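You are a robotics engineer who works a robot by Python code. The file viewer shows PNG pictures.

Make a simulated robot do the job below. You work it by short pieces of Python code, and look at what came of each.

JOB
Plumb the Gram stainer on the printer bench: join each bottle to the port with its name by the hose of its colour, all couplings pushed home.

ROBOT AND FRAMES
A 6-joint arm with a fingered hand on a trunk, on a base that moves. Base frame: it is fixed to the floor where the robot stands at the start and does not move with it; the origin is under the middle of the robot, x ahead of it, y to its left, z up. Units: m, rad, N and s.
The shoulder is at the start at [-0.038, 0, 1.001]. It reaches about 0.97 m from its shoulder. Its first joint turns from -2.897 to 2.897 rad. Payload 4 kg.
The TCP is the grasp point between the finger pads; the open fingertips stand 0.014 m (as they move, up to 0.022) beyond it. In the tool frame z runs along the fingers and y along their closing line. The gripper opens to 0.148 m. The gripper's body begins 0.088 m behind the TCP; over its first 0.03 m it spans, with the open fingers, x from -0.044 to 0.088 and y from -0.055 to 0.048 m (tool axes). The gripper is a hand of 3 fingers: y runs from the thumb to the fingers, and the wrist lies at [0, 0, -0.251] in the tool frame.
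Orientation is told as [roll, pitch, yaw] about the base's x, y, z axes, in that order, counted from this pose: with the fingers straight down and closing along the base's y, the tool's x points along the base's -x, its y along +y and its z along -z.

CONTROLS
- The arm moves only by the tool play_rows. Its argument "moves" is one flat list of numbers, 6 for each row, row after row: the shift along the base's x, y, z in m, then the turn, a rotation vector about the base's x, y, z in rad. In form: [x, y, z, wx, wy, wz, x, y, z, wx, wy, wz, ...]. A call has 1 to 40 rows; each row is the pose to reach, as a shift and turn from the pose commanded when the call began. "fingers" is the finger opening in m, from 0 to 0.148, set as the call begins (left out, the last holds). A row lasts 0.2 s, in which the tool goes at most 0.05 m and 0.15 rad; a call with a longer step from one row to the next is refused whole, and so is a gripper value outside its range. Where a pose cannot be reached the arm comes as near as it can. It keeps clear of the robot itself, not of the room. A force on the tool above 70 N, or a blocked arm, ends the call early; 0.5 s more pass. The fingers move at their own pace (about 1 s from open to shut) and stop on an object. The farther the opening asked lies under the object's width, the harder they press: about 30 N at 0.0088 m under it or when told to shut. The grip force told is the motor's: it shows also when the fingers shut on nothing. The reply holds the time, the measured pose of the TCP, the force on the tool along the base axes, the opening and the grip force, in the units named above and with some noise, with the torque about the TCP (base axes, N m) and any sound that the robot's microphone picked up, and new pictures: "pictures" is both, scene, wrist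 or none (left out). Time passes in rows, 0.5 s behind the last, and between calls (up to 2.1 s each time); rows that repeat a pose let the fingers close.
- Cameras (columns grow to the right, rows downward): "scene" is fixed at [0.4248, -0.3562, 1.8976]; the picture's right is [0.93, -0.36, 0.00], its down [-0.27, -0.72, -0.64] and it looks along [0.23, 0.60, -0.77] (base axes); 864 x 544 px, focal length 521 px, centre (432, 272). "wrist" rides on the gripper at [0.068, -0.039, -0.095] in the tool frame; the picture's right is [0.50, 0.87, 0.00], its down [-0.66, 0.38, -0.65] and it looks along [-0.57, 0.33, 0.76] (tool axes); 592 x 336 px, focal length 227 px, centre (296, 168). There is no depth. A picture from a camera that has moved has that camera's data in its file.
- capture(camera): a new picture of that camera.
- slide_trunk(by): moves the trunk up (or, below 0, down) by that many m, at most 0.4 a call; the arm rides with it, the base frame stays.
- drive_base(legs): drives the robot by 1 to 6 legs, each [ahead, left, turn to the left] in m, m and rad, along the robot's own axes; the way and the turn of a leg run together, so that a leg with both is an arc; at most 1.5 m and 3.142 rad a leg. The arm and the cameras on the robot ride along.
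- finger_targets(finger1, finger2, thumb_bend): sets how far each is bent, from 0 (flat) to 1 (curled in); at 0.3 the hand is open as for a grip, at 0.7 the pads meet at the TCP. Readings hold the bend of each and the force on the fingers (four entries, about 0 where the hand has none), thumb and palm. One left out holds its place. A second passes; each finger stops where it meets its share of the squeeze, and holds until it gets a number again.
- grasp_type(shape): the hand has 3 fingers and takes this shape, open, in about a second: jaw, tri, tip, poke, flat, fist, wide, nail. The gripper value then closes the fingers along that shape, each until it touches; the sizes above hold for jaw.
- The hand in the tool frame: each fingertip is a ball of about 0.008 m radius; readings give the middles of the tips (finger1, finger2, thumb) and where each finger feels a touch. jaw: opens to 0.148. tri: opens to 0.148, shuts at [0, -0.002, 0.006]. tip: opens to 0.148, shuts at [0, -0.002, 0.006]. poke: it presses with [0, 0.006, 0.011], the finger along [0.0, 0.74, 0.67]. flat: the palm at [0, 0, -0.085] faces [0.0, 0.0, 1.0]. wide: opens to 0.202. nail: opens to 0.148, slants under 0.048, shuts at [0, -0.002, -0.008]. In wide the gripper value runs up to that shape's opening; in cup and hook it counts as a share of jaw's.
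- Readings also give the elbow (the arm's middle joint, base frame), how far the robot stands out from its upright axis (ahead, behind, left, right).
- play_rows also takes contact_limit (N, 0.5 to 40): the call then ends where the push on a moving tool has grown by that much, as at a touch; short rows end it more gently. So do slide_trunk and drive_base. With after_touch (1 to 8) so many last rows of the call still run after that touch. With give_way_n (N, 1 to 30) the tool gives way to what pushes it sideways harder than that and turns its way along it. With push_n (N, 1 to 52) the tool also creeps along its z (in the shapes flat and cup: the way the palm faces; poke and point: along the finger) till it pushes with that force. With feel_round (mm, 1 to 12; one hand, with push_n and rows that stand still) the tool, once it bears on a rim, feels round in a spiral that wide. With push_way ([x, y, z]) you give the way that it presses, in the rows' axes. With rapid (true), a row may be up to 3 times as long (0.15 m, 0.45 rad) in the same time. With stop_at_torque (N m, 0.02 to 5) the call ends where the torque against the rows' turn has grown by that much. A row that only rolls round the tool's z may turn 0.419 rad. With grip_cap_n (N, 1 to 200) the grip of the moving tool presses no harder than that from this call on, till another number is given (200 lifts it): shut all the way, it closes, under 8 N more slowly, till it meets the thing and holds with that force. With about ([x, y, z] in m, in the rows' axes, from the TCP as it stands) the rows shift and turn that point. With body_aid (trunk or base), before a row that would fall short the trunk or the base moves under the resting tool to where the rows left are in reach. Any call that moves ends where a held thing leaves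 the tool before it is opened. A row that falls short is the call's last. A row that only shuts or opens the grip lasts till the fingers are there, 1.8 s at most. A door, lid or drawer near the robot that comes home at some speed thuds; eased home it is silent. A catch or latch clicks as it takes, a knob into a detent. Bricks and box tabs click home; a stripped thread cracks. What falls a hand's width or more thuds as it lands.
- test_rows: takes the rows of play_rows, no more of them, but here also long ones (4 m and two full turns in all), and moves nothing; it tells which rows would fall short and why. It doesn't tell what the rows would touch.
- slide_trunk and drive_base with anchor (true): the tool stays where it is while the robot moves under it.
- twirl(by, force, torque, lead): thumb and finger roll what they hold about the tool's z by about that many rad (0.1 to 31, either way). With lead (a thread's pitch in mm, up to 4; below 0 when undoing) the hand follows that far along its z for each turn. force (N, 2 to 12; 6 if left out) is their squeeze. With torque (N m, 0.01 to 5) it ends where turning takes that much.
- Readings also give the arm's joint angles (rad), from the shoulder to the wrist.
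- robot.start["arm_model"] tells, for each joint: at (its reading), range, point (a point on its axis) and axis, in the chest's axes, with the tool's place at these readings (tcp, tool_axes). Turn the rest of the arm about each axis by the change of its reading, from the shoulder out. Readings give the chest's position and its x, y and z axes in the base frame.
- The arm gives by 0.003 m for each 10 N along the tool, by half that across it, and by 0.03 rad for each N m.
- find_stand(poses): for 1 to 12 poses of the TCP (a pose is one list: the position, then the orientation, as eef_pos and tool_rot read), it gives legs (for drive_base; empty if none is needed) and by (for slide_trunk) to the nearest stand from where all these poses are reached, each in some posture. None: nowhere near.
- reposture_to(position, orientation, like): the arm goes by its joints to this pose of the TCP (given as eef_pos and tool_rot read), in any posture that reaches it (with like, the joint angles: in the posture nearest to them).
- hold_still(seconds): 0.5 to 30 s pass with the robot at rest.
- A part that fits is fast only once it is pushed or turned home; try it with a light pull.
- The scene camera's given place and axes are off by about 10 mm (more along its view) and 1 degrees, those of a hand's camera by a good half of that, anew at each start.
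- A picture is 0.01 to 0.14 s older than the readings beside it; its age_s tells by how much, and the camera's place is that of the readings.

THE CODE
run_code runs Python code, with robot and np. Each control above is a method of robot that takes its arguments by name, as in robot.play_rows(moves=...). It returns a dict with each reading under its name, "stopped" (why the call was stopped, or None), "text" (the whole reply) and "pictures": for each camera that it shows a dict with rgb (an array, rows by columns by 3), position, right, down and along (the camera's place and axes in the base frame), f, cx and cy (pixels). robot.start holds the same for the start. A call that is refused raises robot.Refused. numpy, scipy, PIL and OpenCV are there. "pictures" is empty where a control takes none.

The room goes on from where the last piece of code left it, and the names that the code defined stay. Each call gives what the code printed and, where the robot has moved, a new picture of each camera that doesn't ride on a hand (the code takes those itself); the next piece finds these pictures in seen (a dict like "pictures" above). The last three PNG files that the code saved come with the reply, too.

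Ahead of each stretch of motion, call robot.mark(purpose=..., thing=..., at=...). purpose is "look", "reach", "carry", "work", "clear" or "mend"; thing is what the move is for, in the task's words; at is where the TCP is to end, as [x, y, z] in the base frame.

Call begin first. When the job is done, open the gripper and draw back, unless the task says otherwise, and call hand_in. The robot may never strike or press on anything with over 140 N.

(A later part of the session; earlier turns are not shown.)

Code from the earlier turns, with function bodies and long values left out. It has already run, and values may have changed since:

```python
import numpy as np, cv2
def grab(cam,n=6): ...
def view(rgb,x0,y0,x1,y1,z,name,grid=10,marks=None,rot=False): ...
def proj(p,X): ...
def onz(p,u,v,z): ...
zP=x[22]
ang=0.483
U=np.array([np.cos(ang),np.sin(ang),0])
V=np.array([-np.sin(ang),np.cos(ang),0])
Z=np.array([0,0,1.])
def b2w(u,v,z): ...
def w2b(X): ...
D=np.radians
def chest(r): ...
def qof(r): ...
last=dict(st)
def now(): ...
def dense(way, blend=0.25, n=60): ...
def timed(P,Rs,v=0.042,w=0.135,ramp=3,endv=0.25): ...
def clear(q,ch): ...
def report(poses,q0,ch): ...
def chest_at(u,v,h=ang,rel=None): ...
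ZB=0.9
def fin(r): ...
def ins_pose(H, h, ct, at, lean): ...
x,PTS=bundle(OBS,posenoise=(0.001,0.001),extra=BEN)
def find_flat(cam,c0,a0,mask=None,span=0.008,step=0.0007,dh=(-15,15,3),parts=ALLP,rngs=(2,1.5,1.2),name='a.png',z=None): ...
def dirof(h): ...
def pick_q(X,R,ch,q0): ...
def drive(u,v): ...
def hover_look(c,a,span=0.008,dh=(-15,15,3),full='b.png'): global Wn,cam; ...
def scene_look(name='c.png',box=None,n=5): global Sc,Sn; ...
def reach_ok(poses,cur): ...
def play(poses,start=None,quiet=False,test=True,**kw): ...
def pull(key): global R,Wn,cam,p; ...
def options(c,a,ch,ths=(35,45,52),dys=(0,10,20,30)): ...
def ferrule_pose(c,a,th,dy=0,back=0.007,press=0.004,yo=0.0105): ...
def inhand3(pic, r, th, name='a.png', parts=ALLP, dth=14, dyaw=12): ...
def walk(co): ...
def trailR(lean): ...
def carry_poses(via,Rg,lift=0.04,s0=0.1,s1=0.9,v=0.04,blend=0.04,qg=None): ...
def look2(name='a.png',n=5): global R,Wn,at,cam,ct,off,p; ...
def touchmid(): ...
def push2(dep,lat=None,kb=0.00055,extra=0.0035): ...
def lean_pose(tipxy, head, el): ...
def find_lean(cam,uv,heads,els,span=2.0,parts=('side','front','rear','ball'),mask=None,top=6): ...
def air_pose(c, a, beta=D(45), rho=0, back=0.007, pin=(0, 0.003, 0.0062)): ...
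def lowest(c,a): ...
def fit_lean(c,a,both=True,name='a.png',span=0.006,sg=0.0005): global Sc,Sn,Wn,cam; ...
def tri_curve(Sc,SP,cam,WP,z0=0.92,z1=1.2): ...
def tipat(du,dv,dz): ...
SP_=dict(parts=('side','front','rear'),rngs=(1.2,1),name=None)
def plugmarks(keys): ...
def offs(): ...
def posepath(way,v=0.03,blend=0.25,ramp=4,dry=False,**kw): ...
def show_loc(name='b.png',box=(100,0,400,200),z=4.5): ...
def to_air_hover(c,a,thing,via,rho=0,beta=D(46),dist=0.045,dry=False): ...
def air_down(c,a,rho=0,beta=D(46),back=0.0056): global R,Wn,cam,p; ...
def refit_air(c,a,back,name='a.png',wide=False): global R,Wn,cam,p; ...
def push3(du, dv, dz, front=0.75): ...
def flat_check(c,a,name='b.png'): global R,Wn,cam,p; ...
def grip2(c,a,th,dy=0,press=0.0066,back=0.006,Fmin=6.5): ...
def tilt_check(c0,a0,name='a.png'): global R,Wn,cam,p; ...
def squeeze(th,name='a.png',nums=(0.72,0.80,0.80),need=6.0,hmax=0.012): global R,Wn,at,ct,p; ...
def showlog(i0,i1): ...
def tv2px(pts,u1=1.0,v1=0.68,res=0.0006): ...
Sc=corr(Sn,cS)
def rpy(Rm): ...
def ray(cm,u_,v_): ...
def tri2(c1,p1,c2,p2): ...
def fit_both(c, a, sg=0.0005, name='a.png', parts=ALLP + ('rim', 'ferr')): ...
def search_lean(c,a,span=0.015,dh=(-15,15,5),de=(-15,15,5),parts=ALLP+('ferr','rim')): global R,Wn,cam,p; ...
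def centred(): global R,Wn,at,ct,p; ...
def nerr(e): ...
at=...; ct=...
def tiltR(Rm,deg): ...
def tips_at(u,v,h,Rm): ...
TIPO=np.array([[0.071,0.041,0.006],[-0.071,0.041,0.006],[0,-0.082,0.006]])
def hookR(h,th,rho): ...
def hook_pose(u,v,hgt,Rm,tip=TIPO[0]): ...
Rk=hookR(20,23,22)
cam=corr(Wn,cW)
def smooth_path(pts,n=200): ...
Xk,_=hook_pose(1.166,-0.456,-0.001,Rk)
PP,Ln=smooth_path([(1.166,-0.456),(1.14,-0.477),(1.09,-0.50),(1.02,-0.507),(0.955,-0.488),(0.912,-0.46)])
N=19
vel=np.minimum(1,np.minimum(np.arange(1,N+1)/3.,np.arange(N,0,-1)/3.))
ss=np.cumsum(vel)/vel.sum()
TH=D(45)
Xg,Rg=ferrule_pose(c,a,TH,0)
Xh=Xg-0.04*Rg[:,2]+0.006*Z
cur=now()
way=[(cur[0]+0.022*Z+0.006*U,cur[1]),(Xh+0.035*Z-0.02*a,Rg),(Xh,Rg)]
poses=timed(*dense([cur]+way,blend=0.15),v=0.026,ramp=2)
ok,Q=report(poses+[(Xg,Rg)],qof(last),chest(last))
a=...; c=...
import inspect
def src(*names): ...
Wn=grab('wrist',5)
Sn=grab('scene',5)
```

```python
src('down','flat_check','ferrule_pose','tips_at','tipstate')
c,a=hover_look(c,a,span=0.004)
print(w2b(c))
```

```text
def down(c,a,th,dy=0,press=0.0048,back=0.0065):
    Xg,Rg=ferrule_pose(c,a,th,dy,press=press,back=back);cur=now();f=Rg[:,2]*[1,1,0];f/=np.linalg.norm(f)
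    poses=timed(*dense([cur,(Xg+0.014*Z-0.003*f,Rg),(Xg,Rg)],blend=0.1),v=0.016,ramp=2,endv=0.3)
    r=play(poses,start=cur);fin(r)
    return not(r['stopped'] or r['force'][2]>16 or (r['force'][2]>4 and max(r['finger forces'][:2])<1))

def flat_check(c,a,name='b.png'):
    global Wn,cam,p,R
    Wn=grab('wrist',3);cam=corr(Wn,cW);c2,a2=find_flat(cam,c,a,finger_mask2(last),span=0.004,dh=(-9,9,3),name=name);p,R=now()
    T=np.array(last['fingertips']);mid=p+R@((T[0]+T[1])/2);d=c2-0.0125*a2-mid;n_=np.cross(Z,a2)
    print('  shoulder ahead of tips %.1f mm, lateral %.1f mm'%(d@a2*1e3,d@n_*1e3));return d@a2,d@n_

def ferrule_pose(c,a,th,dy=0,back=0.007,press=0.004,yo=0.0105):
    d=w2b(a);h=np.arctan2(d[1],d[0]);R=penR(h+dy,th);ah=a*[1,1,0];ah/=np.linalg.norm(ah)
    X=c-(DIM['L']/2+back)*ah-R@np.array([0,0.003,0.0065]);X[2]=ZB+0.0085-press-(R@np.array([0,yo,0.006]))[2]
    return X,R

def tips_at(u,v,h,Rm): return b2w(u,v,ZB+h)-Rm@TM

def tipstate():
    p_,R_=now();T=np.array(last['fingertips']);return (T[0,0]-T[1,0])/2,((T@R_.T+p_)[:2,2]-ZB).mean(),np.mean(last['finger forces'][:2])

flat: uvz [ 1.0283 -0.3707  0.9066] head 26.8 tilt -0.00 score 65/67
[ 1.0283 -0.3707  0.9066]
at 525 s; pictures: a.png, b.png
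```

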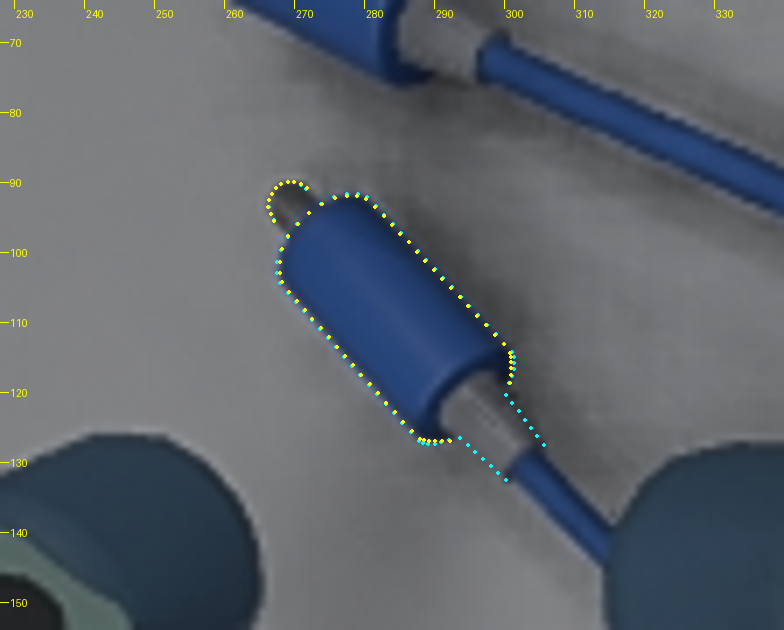

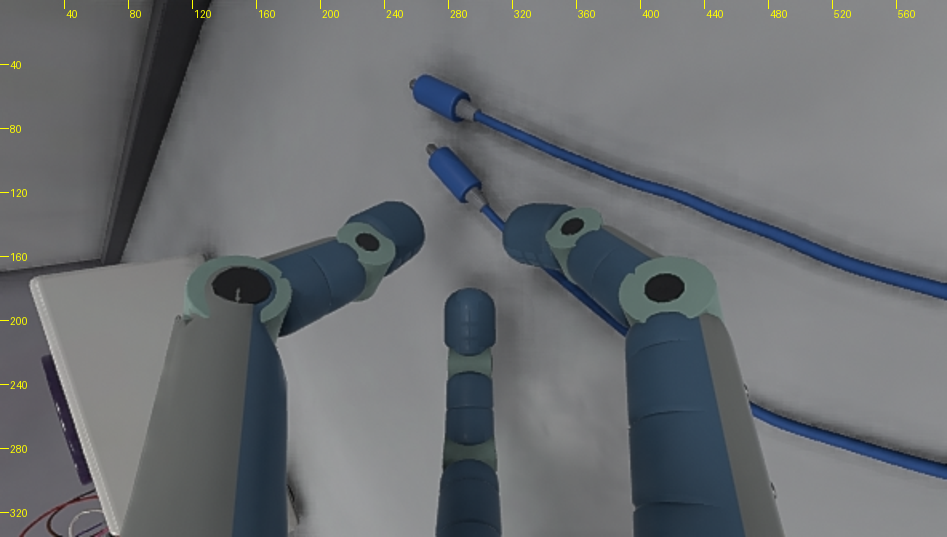

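```python
p,R=now();T=np.array(last['fingertips']);print(proj(cam,p+T@R.T))
print(proj(cam,p+np.array([[0.0175,0.0105,0.006],[-0.0175,0.0105,0.006],[0,-0.0215,0.006]])@R.T))
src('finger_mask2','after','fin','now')
view(Wn['rgb'],200,100,400,260,5,'a.png',grid=20)
```

```text
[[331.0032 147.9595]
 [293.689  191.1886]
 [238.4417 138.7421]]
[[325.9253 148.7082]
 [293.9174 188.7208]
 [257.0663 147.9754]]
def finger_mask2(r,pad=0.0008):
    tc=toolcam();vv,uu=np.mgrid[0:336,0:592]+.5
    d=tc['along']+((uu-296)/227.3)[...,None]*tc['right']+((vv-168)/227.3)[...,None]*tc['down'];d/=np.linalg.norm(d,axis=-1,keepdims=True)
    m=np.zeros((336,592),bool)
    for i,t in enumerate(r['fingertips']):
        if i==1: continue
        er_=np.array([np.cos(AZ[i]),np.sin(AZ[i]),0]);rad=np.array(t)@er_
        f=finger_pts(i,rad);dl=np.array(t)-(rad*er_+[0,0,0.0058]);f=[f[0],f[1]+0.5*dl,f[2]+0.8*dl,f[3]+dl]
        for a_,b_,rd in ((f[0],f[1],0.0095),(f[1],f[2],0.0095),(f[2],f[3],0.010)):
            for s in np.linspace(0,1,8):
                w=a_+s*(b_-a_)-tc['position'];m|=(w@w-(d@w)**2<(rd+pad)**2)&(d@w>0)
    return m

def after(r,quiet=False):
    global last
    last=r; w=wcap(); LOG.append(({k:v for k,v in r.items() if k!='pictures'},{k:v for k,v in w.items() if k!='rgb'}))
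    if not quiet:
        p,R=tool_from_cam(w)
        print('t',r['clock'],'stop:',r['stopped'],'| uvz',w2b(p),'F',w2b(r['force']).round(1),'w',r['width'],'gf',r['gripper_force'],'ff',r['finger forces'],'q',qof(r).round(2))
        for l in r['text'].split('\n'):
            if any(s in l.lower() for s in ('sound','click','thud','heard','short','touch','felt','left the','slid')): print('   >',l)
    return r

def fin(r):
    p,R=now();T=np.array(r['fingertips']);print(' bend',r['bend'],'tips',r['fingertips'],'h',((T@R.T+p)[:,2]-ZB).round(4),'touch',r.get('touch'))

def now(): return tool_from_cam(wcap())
at 525 s; pictures: a.png
```

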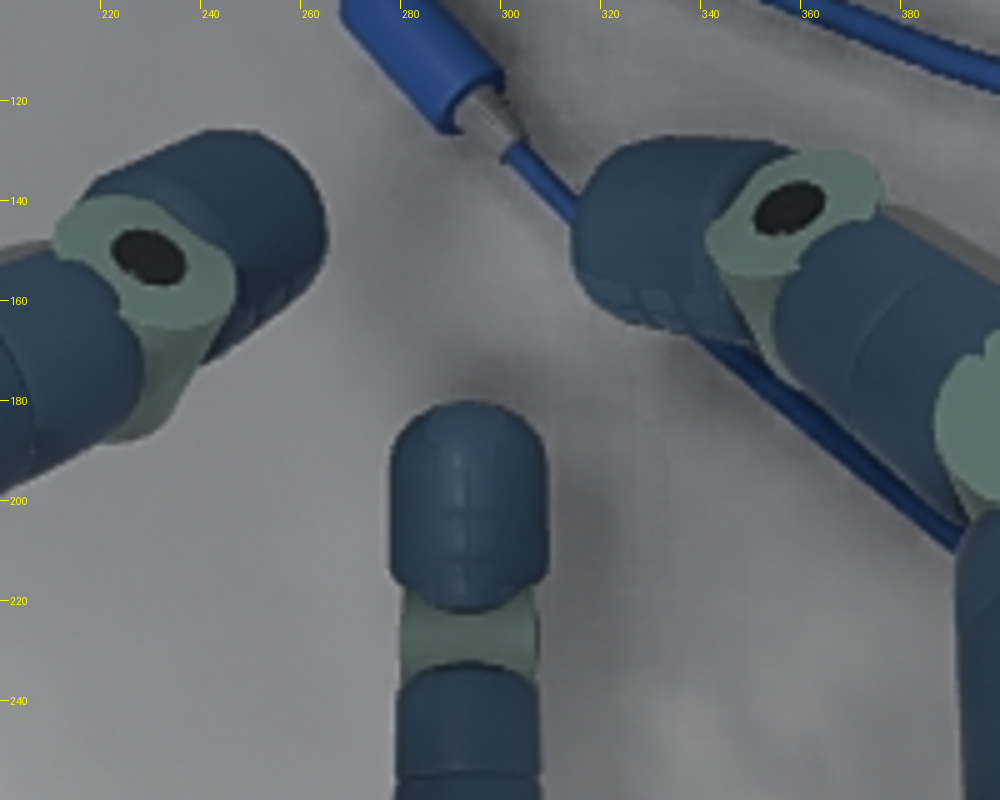

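```python
TH=D(45)
Xg,Rg=ferrule_pose(c,a,TH,0,press=0.0067,back=0.006);cur=now();f=Rg[:,2]*[1,1,0];f/=np.linalg.norm(f)
robot.mark(purpose='reach',thing='blue hose coupling',at=Xg.tolist())
poses=timed(*dense([cur,(Xg+0.014*Z-0.003*f,Rg),(Xg,Rg)],blend=0.1),v=0.016,ramp=2,endv=0.3)
r=play(poses,start=cur,fingers=0.026);fin(r)
s_,l_=flat_check(c,a)
```

```text
t 526.5 stop: None | uvz [ 1.0092 -0.3783  0.9163] F [-1.3 -1.4  6.8] w 0.0257 gf 0.0 ff [3.4, 3.5, 0.0, 0.0, 0.0, 0.0] q [-0.    0.84  1.3   1.22  0.33  1.61]
   > touch: [[0.0176, 0.0129, 0.0121], [-0.0169, 0.0129, 0.0119], -]
 bend [0.64, 0.65, 0.63] tips [[0.0175, 0.008, 0.0053], [-0.0171, 0.0076, 0.0055], [0.0002, -0.0213, 0.0063]] h [0.007  0.0069 0.027 ] touch [[0.0176, 0.0129, 0.0121], [-0.0169, 0.0129, 0.0119], None]
flat: uvz [ 1.0295 -0.3691  0.9065] head 27.3 tilt -0.01 score 55/67
  shoulder ahead of tips 11.4 mm, lateral -0.9 mm
at 527 s; pictures: scene, b.png
```

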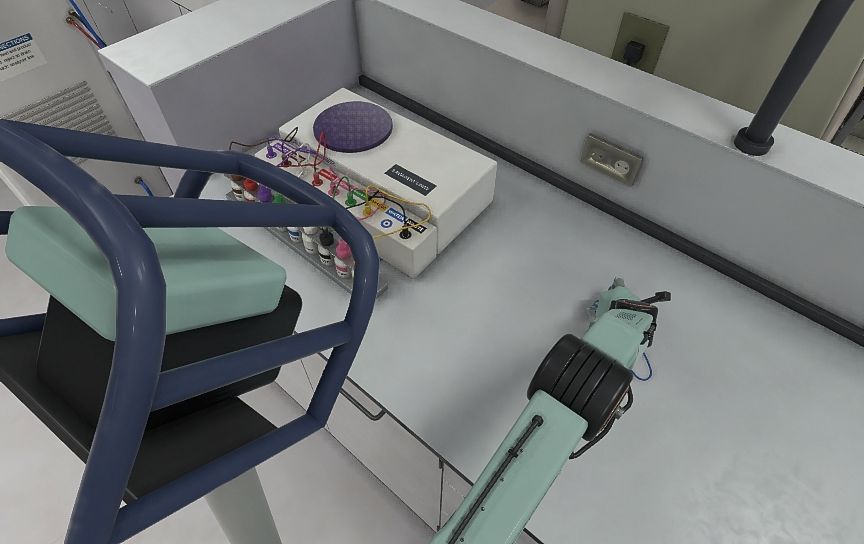

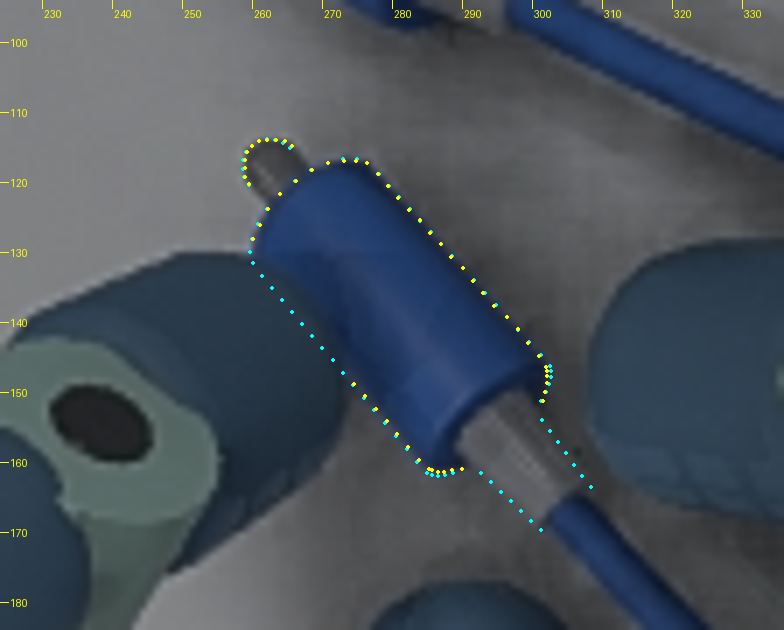

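```python
squeeze(TH);offs();print(ct,at)
```

```text
t 527.5 stop: None | uvz [ 1.0089 -0.3797  0.9168] F [-1.  -1.2  5.3] w 0.0128 gf 3.1 ff [3.1, 2.9, 0.1, 0.0, 0.1, 0.1] q [-0.    0.85  1.3   1.22  0.33  1.61]
   > touch: [[0.0073, 0.0086, 0.0163], [-0.0058, 0.0081, 0.0159], -]
 bend [0.67, 0.68, 0.63] tips [[0.0112, 0.005, 0.0071], [-0.0103, 0.0052, 0.0065], [0.0002, -0.0213, 0.0063]] h [0.0083 0.0085 0.0275] touch [[0.0073, 0.0086, 0.0163], [-0.0058, 0.0081, 0.0159], None]
t 528.4 stop: None | uvz [ 1.0092 -0.379   0.9139] F [ 1.   0.2 -0.9] w 0.0092 gf 4.8 ff [4.7, 4.8, 0.1, 0.0, 0.0, 0.0] q [-0.    0.85  1.3   1.22  0.33  1.61]
   > touch: [[0.0028, 0.0023, 0.0069], [-0.0035, 0.002, 0.0077], -]
 bend [0.7, 0.7, 0.63] tips [[0.0088, 0.0028, 0.0051], [-0.0081, 0.0018, 0.0054], [0.0002, -0.0213, 0.0063]] h [0.0083 0.0087 0.0245] touch [[0.0028, 0.0023, 0.0069], [-0.0035, 0.002, 0.0077], None]
t 529.3 stop: None | uvz [ 1.0091 -0.379   0.914 ] F [ 0.2 -0.3 -0.7] w 0.0073 gf 6.8 ff [7.2, 7.3, 0.0, 0.1, 0.1, 0.0] q [-0.    0.85  1.3   1.22  0.33  1.61]
   > touch: [[0.0033, -0.0001, 0.0043], [-0.0024, -0.0003, 0.0055], -]
 bend [0.71, 0.71, 0.63] tips [[0.0083, -0.0002, 0.0037], [-0.0079, -0.0007, 0.004], [0.0002, -0.0213, 0.0063]] h [0.0115 0.0116 0.0246] touch [[0.0033, -0.0001, 0.0043], [-0.0024, -0.0003, 0.0055], None]
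in hand c [-0.0007 -0.0144  0.0198] a [-0.0138 -0.6893  0.7243] angle 43.6 rear ahead of tips 0.0086 axis off [-0.0006  0.0007  0.0006] edges 40.0 end [-0.001  -0.0295  0.0357]
  touch offset e 0.9 s 0.6 ff [7.2, 7.3]
[-0.0007 -0.0144  0.0198] [-0.0138 -0.6893  0.7243]
at 529 s; pictures: scene, a.png
```

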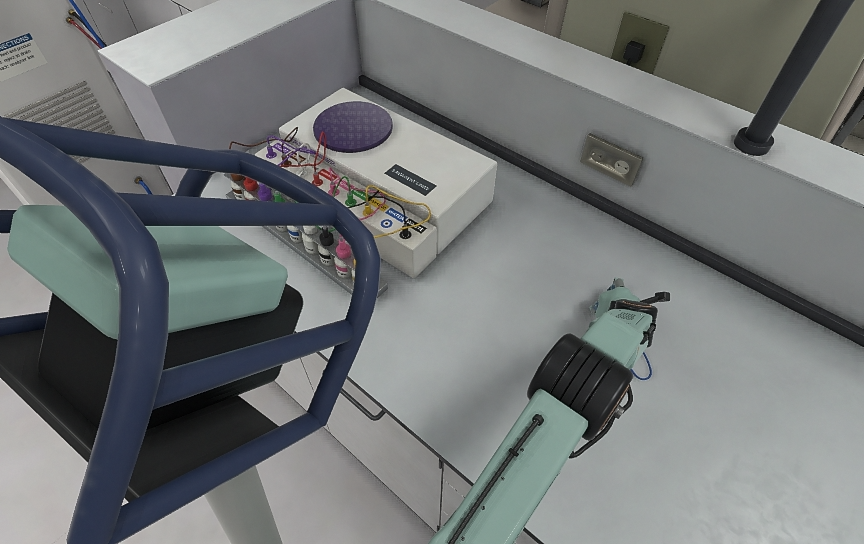

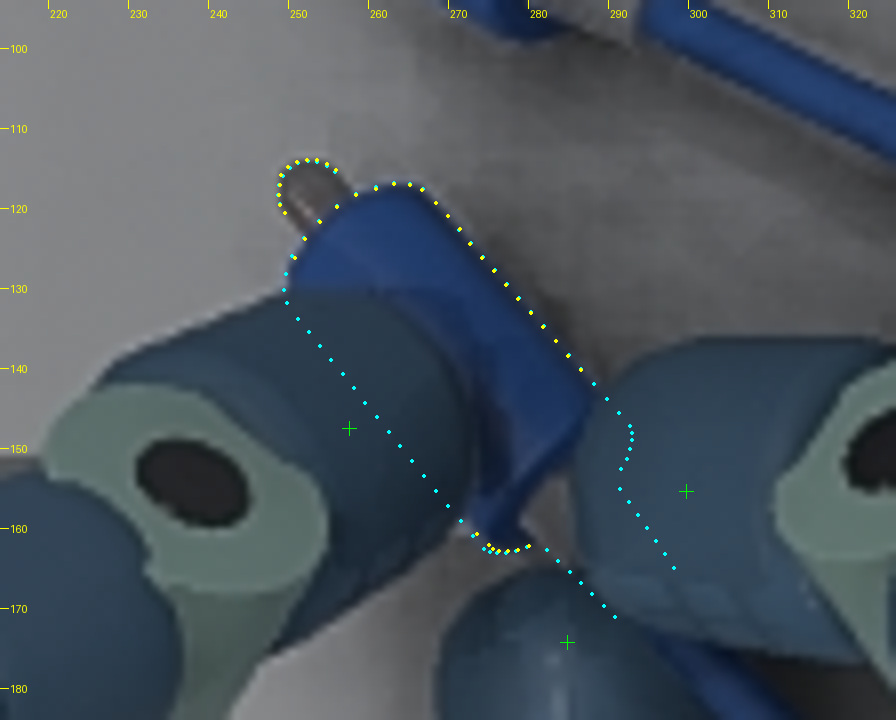

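```python
H=PTS['Cblue'];print(w2b(H))
cur=now()
for endv in (-0.53,-0.56):
  via=[b2w(0.93,-0.44,1.16),b2w(0.78,-0.51,1.33),b2w(0.592,endv,1.39)]
  poses,cur=carry_poses(via,trailR(181),lift=0.04,s0=0.08,s1=0.85,v=0.034,blend=0.06)
  ok,Q=report(poses,qof(last),chest(last));print(ok,reach_ok(poses,cur))
for k in range(0,len(poses),2): print(w2b(poses[k][0]).round(3),w2b(poses[k][1]@at).round(2),Q[k].round(2))
```

```text
[0.6834 0.3077 1.0013]
rows 31 err 0.0000 margin [2.37 0.87 0.72 1.67 0.91 1.23] min|j6| 0.33 maxstep 0.11 clear 0.021 (part 9,row 0) qend [ 0.49 -0.6   1.85  0.43  1.09 -0.52]
True True
rows 31 err 0.0000 margin [2.2  0.91 0.74 1.67 0.85 1.23] min|j6| 0.33 maxstep 0.12 clear 0.021 (part 9,row 0) qend [ 0.67 -0.56  1.83  0.56  1.16 -0.69]
True True
[ 1.009 -0.379  0.922] [ 0.89  0.46 -0.02] [-0.01  0.83  1.31  1.2   0.33  1.63]
[ 1.006 -0.382  0.963] [ 0.89  0.46 -0.02] [-0.01  0.76  1.33  1.07  0.35  1.77]
[ 0.982 -0.4    1.023] [ 0.87  0.49 -0.  ] [0.02 0.61 1.44 1.05 0.37 1.71]
[ 0.962 -0.415  1.077] [ 0.76  0.65 -0.01] [0.06 0.49 1.5  1.01 0.45 1.49]
[ 0.944 -0.428  1.118] [ 0.63  0.77 -0.06] [0.1  0.4  1.52 0.96 0.52 1.26]
[ 0.926 -0.44   1.153] [ 0.49  0.86 -0.15] [0.13 0.33 1.54 0.92 0.59 1.04]
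[ 0.906 -0.451  1.184] [ 0.34  0.9  -0.26] [0.16 0.27 1.55 0.87 0.66 0.82]
[ 0.884 -0.461  1.212] [ 0.2  0.9 -0.4] [0.19 0.2  1.56 0.83 0.74 0.6 ]
[ 0.86  -0.472  1.239] [ 0.08  0.84 -0.54] [0.23 0.14 1.56 0.78 0.81 0.38]
[ 0.836 -0.484  1.266] [-0.02  0.74 -0.67] [0.26 0.07 1.56 0.74 0.88 0.16]
[ 0.81  -0.495  1.293] [-0.08  0.6  -0.8 ] [ 0.3   0.01  1.56  0.69  0.95 -0.07]
[ 0.777 -0.508  1.319] [-0.11  0.42 -0.9 ] [ 0.34 -0.07  1.57  0.64  1.03 -0.3 ]
[ 0.73  -0.523  1.344] [-0.11  0.21 -0.97] [ 0.4  -0.17  1.6   0.59  1.11 -0.54]
[ 0.669 -0.539  1.365] [-0.08  0.07 -0.99] [ 0.49 -0.33  1.69  0.56  1.16 -0.69]
[ 0.615 -0.554  1.383] [-0.03  0.03 -1.  ] [ 0.61 -0.49  1.79  0.56  1.16 -0.69]
[ 0.592 -0.56   1.39 ] [-0. -0. -1.] [ 0.67 -0.56  1.83  0.56  1.16 -0.69]
at 529 s; pictures: scene
```

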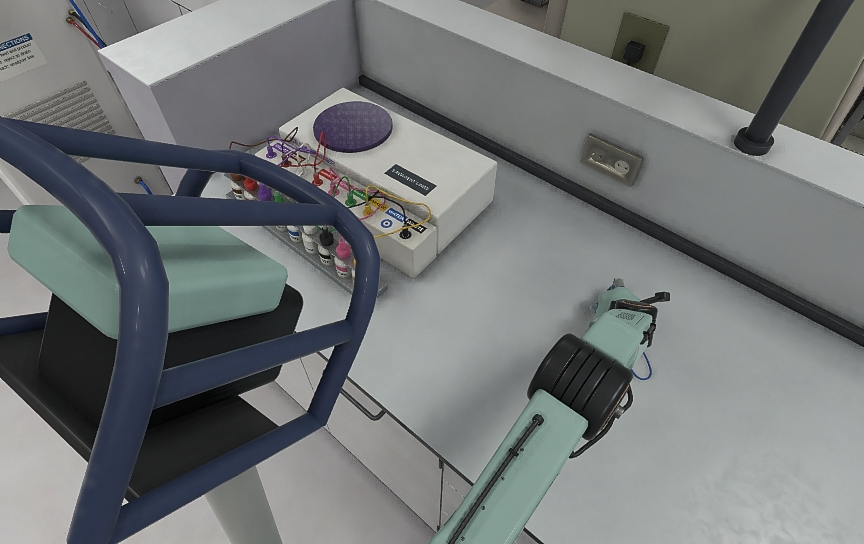

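```python
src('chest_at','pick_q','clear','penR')
for bv in (0.0,0.05,0.10,0.15):
    try: ch=chest_at(0.18,bv)
    except Exception as e: print(e);break
    print('base v',bv)
    for lean in (174,181,188):
        Xi,Ri=ins_pose(PTS['Cblue'],0.018,ct,at,D(lean));q=pick_q(Xi,Ri,ch,qof(last));print('  cap',lean,None if q is None else (q.round(2),np.round(clear(q,ch),3)))
    for lean in (174,188):
        Xi,Ri=ins_pose(PTS['Pblue'],0.018,ct,at,D(lean));q=pick_q(Xi,Ri,ch,qof(last));print('  port',lean,None if q is None else (q.round(2),np.round(clear(q,ch),3)))
    for h in (-70,-90,-110,-125):
        print('  pick',h,end=' ');options(b2w(0.56,-0.01,zP),dirof(h),ch,ths=(45,),dys=(0,))
```

```text
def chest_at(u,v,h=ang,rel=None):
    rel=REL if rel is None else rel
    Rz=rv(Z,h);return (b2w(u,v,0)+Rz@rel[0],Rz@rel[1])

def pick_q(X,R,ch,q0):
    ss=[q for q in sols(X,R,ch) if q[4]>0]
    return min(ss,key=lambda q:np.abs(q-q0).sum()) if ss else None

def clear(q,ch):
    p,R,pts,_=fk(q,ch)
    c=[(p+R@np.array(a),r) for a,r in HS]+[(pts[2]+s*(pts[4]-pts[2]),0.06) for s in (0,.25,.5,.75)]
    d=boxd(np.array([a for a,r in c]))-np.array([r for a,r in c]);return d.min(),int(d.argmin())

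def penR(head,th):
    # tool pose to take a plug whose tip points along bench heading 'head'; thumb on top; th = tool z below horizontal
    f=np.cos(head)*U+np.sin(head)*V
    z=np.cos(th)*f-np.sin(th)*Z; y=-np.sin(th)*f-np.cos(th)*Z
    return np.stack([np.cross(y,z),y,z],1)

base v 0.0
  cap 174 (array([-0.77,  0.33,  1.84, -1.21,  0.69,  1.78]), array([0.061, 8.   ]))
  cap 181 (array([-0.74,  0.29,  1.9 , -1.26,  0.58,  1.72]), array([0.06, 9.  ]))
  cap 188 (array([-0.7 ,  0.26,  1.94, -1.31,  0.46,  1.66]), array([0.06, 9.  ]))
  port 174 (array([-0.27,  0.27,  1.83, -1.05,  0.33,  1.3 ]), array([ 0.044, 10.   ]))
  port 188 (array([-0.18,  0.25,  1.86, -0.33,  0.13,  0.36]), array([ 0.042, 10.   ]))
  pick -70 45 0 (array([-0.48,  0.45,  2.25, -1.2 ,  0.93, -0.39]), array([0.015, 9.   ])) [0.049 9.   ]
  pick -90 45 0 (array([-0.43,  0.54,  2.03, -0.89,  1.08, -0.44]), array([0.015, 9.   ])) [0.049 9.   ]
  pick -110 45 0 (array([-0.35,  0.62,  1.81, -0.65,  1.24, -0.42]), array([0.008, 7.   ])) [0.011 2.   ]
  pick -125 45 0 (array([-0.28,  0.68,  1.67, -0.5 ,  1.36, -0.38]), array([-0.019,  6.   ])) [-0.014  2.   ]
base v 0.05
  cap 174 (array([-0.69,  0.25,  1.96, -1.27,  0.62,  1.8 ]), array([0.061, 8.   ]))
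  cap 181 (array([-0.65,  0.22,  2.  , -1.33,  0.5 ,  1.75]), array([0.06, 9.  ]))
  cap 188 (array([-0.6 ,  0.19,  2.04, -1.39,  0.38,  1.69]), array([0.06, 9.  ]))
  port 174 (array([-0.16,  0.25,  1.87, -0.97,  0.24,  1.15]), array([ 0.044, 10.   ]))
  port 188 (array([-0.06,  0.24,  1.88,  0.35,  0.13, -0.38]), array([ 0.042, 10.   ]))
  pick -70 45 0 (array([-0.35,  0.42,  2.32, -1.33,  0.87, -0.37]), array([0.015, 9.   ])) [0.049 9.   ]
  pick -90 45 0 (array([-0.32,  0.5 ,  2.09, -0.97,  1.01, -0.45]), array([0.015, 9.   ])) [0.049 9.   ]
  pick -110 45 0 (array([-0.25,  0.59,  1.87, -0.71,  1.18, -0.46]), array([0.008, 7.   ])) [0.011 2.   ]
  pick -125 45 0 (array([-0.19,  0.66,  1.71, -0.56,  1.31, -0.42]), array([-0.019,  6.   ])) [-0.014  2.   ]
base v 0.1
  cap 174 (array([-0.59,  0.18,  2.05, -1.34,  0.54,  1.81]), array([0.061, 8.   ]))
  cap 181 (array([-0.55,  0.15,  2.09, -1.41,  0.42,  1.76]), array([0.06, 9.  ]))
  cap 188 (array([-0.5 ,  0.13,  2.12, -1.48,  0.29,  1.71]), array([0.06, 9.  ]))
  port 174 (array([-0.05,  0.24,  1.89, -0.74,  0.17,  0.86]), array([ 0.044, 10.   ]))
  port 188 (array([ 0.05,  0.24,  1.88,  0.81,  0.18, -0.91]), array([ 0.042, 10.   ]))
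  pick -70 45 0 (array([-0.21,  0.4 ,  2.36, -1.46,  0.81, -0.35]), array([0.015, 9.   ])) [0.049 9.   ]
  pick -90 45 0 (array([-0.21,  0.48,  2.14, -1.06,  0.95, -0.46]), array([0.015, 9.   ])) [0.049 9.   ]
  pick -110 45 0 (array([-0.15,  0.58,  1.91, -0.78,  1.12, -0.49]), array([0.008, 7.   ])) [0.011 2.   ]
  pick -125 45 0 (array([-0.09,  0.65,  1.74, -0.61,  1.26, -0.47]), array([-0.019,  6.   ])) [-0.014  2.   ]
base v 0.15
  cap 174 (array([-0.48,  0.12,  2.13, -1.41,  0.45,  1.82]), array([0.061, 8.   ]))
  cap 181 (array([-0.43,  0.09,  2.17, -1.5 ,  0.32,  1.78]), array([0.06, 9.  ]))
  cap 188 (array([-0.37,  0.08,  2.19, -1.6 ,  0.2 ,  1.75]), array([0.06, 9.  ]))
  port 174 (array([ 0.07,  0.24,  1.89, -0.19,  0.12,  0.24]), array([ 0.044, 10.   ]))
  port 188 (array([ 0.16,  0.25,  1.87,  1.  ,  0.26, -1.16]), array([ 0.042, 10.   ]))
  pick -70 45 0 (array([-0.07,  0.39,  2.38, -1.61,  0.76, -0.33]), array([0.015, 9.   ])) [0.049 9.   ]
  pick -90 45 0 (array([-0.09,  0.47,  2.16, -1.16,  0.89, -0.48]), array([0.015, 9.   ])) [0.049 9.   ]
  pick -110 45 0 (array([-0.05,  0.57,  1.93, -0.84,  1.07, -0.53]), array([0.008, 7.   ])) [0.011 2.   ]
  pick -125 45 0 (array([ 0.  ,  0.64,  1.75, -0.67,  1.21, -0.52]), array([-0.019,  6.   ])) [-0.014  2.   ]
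at 529 s; pictures: none, as the robot has not moved
```

```python
via=[b2w(0.93,-0.43,1.16),b2w(0.78,-0.485,1.33),b2w(0.592,-0.52,1.39)]
poses,cur=carry_poses(via,trailR(181),lift=0.04,s0=0.08,s1=0.85,v=0.034,blend=0.06)
ok,Q=report(poses,qof(last),chest(last));assert ok
robot.mark(purpose='carry',thing='blue hose to the WATER bottle',at=ins_pose(H,0.018,ct,at,D(181))[0].tolist())
r=play(poses,start=cur);fin(r);offs()
Wn=grab('wrist',3);view(Wn['rgb'],0,0,592,336,1.6,'b.png',grid=40)
```

```text
rows 31 err 0.0000 margin [2.44 0.86 0.71 1.67 0.93 1.23] min|j6| 0.33 maxstep 0.11 clear 0.021 (part 9,row 0) qend [ 0.42 -0.61  1.85  0.38  1.08 -0.45]
t 535.9 stop: None | uvz [ 0.592  -0.5215  1.3898] F [ 0.3 -0.7 -0.2] w 0.0073 gf 6.8 ff [7.2, 7.1, 0.1, 0.0, 0.2, 0.0] q [ 0.44 -0.61  1.85  0.39  1.08 -0.46]
   > touch: [[0.0024, 0.0002, 0.0046], [-0.0022, 0.0013, 0.0053], -]
 bend [0.71, 0.71, 0.63] tips [[0.0083, -0.0002, 0.0037], [-0.0079, -0.0007, 0.004], [0.0002, -0.0213, 0.0063]] h [0.4871 0.4863 0.4705] touch [[0.0024, 0.0002, 0.0046], [-0.0022, 0.0013, 0.0053], None]
  touch offset e 1.6 s -0.1 ff [7.2, 7.1]
at 539 s; pictures: scene, b.png
```

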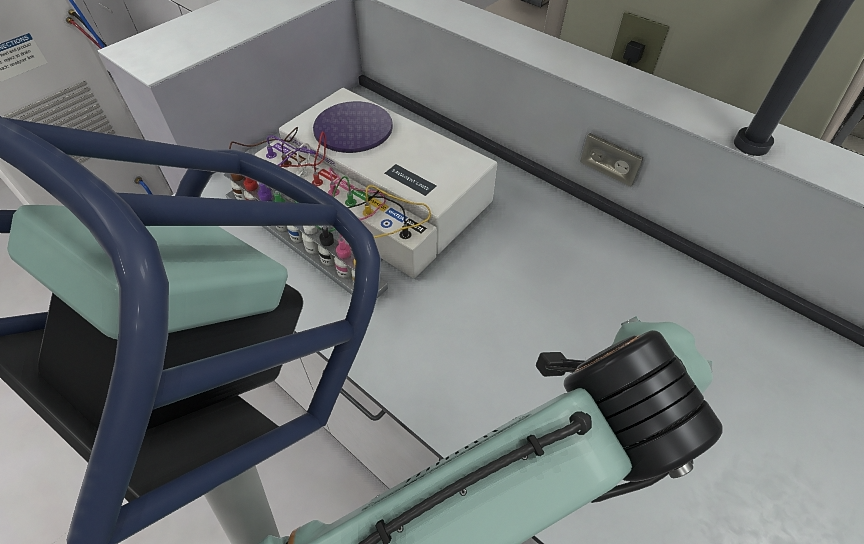

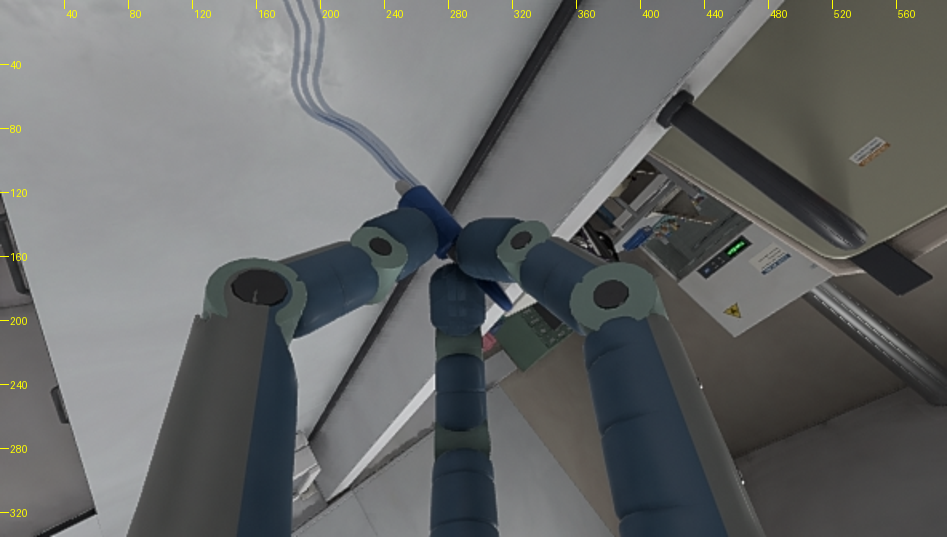

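```python
r=drive(0.18,0.05);fin(r);offs()
x,y,t=last['robot x, y, heading'];print(w2b(np.array([x,y,0])),t-ang)
Wn=grab('wrist',1);view(Wn['rgb'],0,0,592,336,1.6,'b.png',grid=40)
```

```text
t 546.7 stop: None | uvz [ 0.5174 -0.0085  1.3894] F [-0.8 -0.7 -0.1] w 0.0072 gf 7.3 ff [7.3, 7.4, 0.0, 0.1, 0.1, 0.0] q [ 0.44 -0.61  1.85  0.39  1.08 -0.46]
   > touch: [[0.0031, -0.0003, 0.0047], [-0.0031, 0.0009, 0.0054], -]
 bend [0.71, 0.71, 0.63] tips [[0.0083, -0.0002, 0.0037], [-0.0079, -0.0007, 0.004], [0.0002, -0.0213, 0.0063]] h [0.4867 0.4859 0.4702] touch [[0.0031, -0.0003, 0.0047], [-0.0031, 0.0009, 0.0054], None]
  touch offset e 1.4 s 0.3 ff [7.3, 7.4]
[0.181  0.0444 0.    ] 0.007000000000000006
at 549 s; pictures: scene, b.png
```

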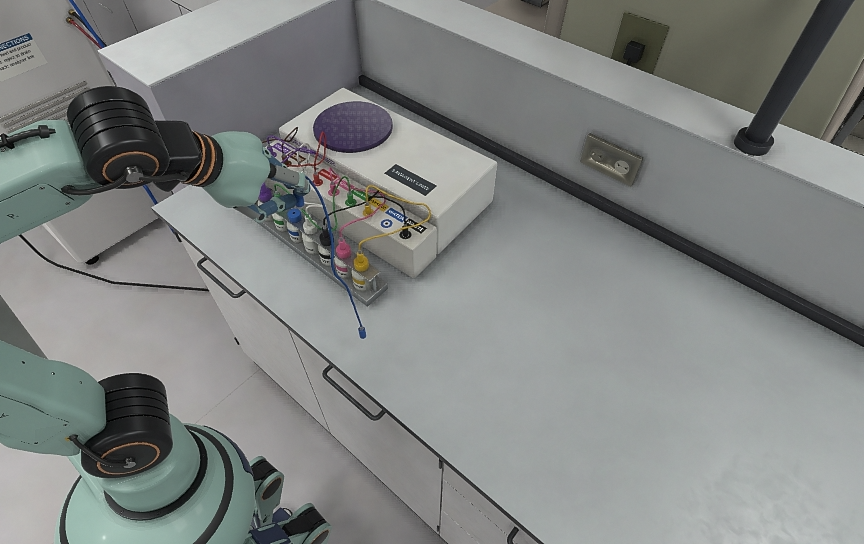

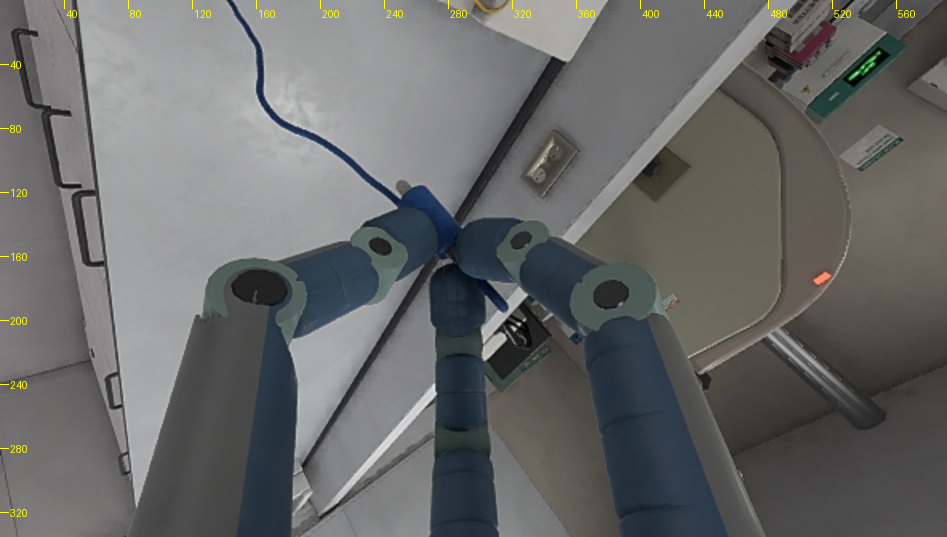

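```python
scene_look(None)
for z in (0.96,0.98,0.99,1.0,1.02): print(z,w2b(onz(Sc,363,338,z)))
view(Sn['rgb'],240,130,450,350,4.5,'a.png',grid=20)
print(proj(Sc,np.array([PTS['Cblue'],PTS['Pblue'],PTS['Cgreen'],PTS['Cwhite']])))
for k in PTS: print(k,w2b(PTS[k]))
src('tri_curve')
```

```text
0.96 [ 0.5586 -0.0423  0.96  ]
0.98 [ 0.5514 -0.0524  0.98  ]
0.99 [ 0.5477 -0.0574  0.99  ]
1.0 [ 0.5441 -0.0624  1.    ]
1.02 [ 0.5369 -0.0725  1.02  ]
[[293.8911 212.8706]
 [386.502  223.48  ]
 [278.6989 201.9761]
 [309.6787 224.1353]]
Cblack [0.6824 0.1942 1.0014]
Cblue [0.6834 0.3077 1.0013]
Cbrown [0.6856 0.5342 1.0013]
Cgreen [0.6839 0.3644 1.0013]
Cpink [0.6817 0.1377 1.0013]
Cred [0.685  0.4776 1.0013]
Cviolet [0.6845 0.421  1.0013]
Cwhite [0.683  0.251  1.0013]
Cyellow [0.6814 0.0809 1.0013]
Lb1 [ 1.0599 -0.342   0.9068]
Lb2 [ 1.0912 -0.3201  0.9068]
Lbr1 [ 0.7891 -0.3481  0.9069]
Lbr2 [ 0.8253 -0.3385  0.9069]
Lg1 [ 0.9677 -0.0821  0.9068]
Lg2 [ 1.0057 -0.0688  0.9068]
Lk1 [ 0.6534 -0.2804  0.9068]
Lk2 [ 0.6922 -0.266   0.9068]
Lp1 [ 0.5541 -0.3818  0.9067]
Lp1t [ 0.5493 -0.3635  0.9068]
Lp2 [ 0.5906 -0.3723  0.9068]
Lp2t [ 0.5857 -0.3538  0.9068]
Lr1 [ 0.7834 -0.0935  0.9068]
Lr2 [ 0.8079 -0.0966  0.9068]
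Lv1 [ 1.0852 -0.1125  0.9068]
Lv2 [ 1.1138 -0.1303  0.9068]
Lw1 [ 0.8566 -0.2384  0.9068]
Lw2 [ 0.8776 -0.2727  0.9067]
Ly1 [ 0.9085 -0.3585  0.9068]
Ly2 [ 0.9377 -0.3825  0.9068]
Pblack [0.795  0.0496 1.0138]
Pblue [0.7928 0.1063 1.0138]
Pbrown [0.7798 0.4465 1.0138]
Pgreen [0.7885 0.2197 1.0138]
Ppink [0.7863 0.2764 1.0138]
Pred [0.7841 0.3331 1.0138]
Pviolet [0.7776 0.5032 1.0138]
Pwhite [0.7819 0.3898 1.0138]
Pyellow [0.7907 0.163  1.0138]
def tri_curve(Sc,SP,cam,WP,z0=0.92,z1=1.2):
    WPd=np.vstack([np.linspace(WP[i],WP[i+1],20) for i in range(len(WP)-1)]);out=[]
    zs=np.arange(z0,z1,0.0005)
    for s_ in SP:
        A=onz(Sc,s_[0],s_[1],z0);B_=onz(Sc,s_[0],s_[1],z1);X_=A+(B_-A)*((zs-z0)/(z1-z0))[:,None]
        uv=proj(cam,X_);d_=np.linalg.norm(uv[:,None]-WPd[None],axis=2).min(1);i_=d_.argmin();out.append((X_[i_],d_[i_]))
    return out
at 550 s; pictures: a.png
```

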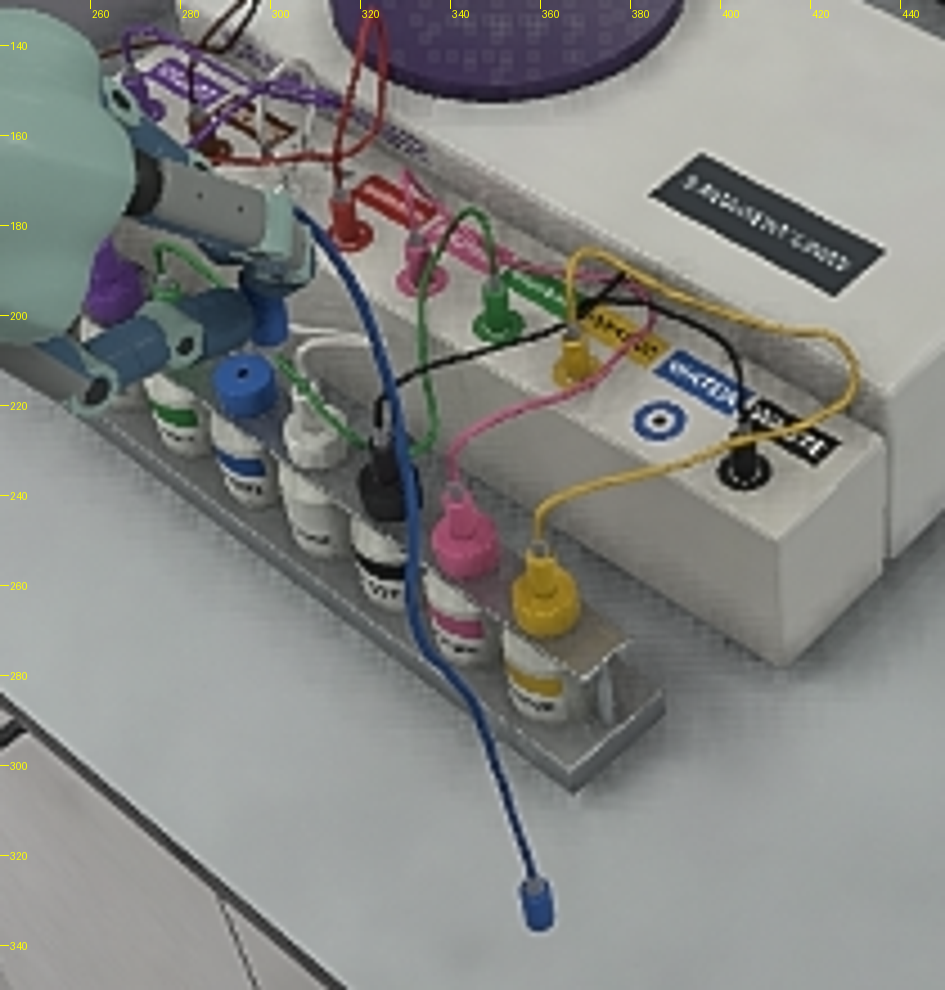

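```python
p,R=now();Wn=grab('wrist',4);ct,at=inhand3(Wn,last,TH,name='a.png')
Xi,Ri=ins_pose(H,0.018,ct,at,D(178));print(w2b(Xi))
for sg in (1,-1): print(sg,w2b(tiltR(trailR(176),sg*16)[:,2]))
sg=1 if w2b(tiltR(trailR(176),16)[:,2])[2]<w2b(trailR(176)[:,2])[2] else -1
Rs_=tiltR(trailR(176),sg*14)
way=[(b2w(0.517,0.018,1.315),tiltR(trailR(178),sg*6)),(b2w(0.517,0.092,1.235),Rs_),(b2w(0.53,0.19,1.16),Rs_),(b2w(0.585,0.29,1.122),tiltR(trailR(177),sg*7)),(Xi-0.04*U+0.018*Z,Ri)]
print(posepath(way,dry=True))
```

```text
in hand c [-0.0001 -0.015   0.0193] a [ 0.0037 -0.7105  0.7037] angle 45.3 rear ahead of tips 0.0087 axis off [-0.0004  0.0005  0.0005] edges 40.0 end [-0.     -0.0306  0.0348]
[0.6802 0.308  1.0655]
1 [ 0.4877 -0.0356 -0.8723]
-1 [ 0.8749 -0.0597 -0.4806]
rows 20 err 0.0000 margin [2.08 0.84 0.34 1.52 0.95 1.17] min|j6| 0.62 maxstep 0.18 clear 0.090 (part 8,row 19) qend [-0.75  0.15  2.08 -1.34  0.62  1.84]
True
at 550 s; pictures: scene, a.png
```

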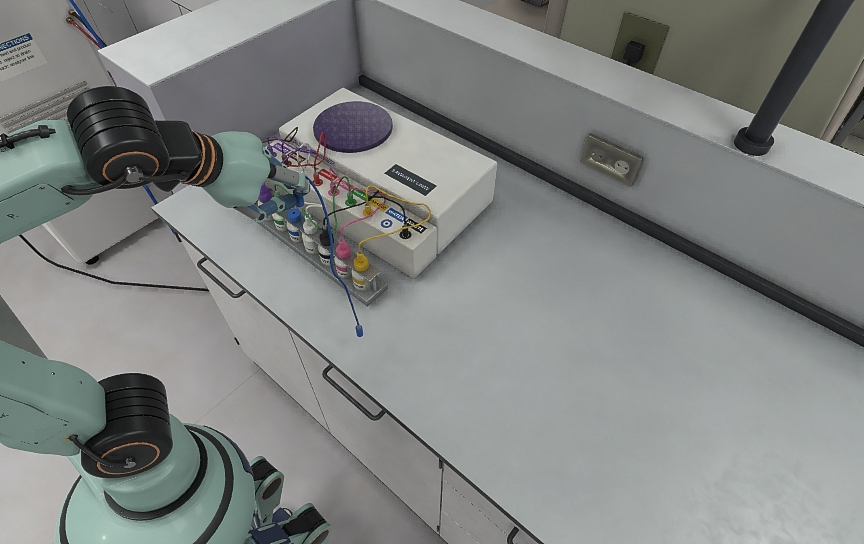

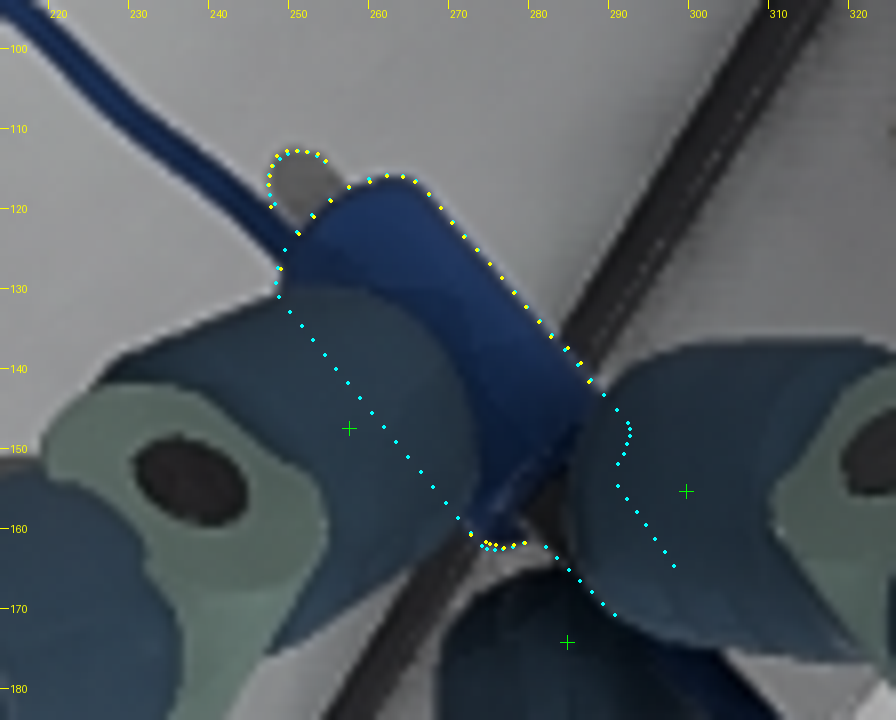

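```python
robot.mark(purpose='carry',thing='blue coupling to the WATER bottle',at=Xi.tolist())
r=posepath(way);fin(r);offs()
look2(name=None)
g=dict(cam);g['rgb']=Wn['rgb']
view(Wn['rgb'],0,0,592,336,1.6,'b.png',grid=40)
print(proj(cam,np.array([H,H+0.02*Z,H+0.04*Z])))
view(Wn['rgb'],160,20,360,190,5,'a.png',grid=20)
scene_look(None);view(Sn['rgb'],240,150,450,350,4.5,'c.png',grid=20)
```

```text
rows 20 err 0.0000 margin [2.08 0.84 0.34 1.52 0.95 1.17] min|j6| 0.62 maxstep 0.18 clear 0.090 (part 8,row 19) qend [-0.75  0.15  2.08 -1.34  0.62  1.84]
t 554.6 stop: None | uvz [0.6378 0.3084 1.0848] F [-0.5 -0.1 -0.7] w 0.0072 gf 7.3 ff [6.7, 7.0, 0.1, 0.0, 0.0, 0.1] q [-0.76  0.14  2.08 -1.34  0.63  1.84]
   > touch: [[0.002, -0.0001, 0.0053], [-0.0033, 0.0012, 0.0048], -]
 bend [0.71, 0.71, 0.63] tips [[0.0079, -0.0003, 0.0031], [-0.0079, -0.0007, 0.004], [0.0002, -0.0213, 0.0063]] h [0.1824 0.1815 0.1652] touch [[0.002, -0.0001, 0.0053], [-0.0033, 0.0012, 0.0048], None]
  touch offset e 1.8 s 0.3 ff [6.7, 7.0]
locate: shift [ 2.5 -1.  -1.4] rot [-0.2 -0.  -0.9] edges 115 med err 0.22
in hand c [-0.0005 -0.0144  0.0201] a [ 0.0034 -0.7027  0.7115] angle 44.6 rear ahead of tips 0.0091 pivot moved [-0.4  0.4  0.7] score 27.8
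end-H [-38.73  -1.16  35.64] axis [ 0.011 -0.001 -1.   ]
[[264.2063  81.409 ]
 [279.2689  97.4781]
 [295.4207 114.7092]]
at 556 s; pictures: scene, b.png, a.png, c.png
```

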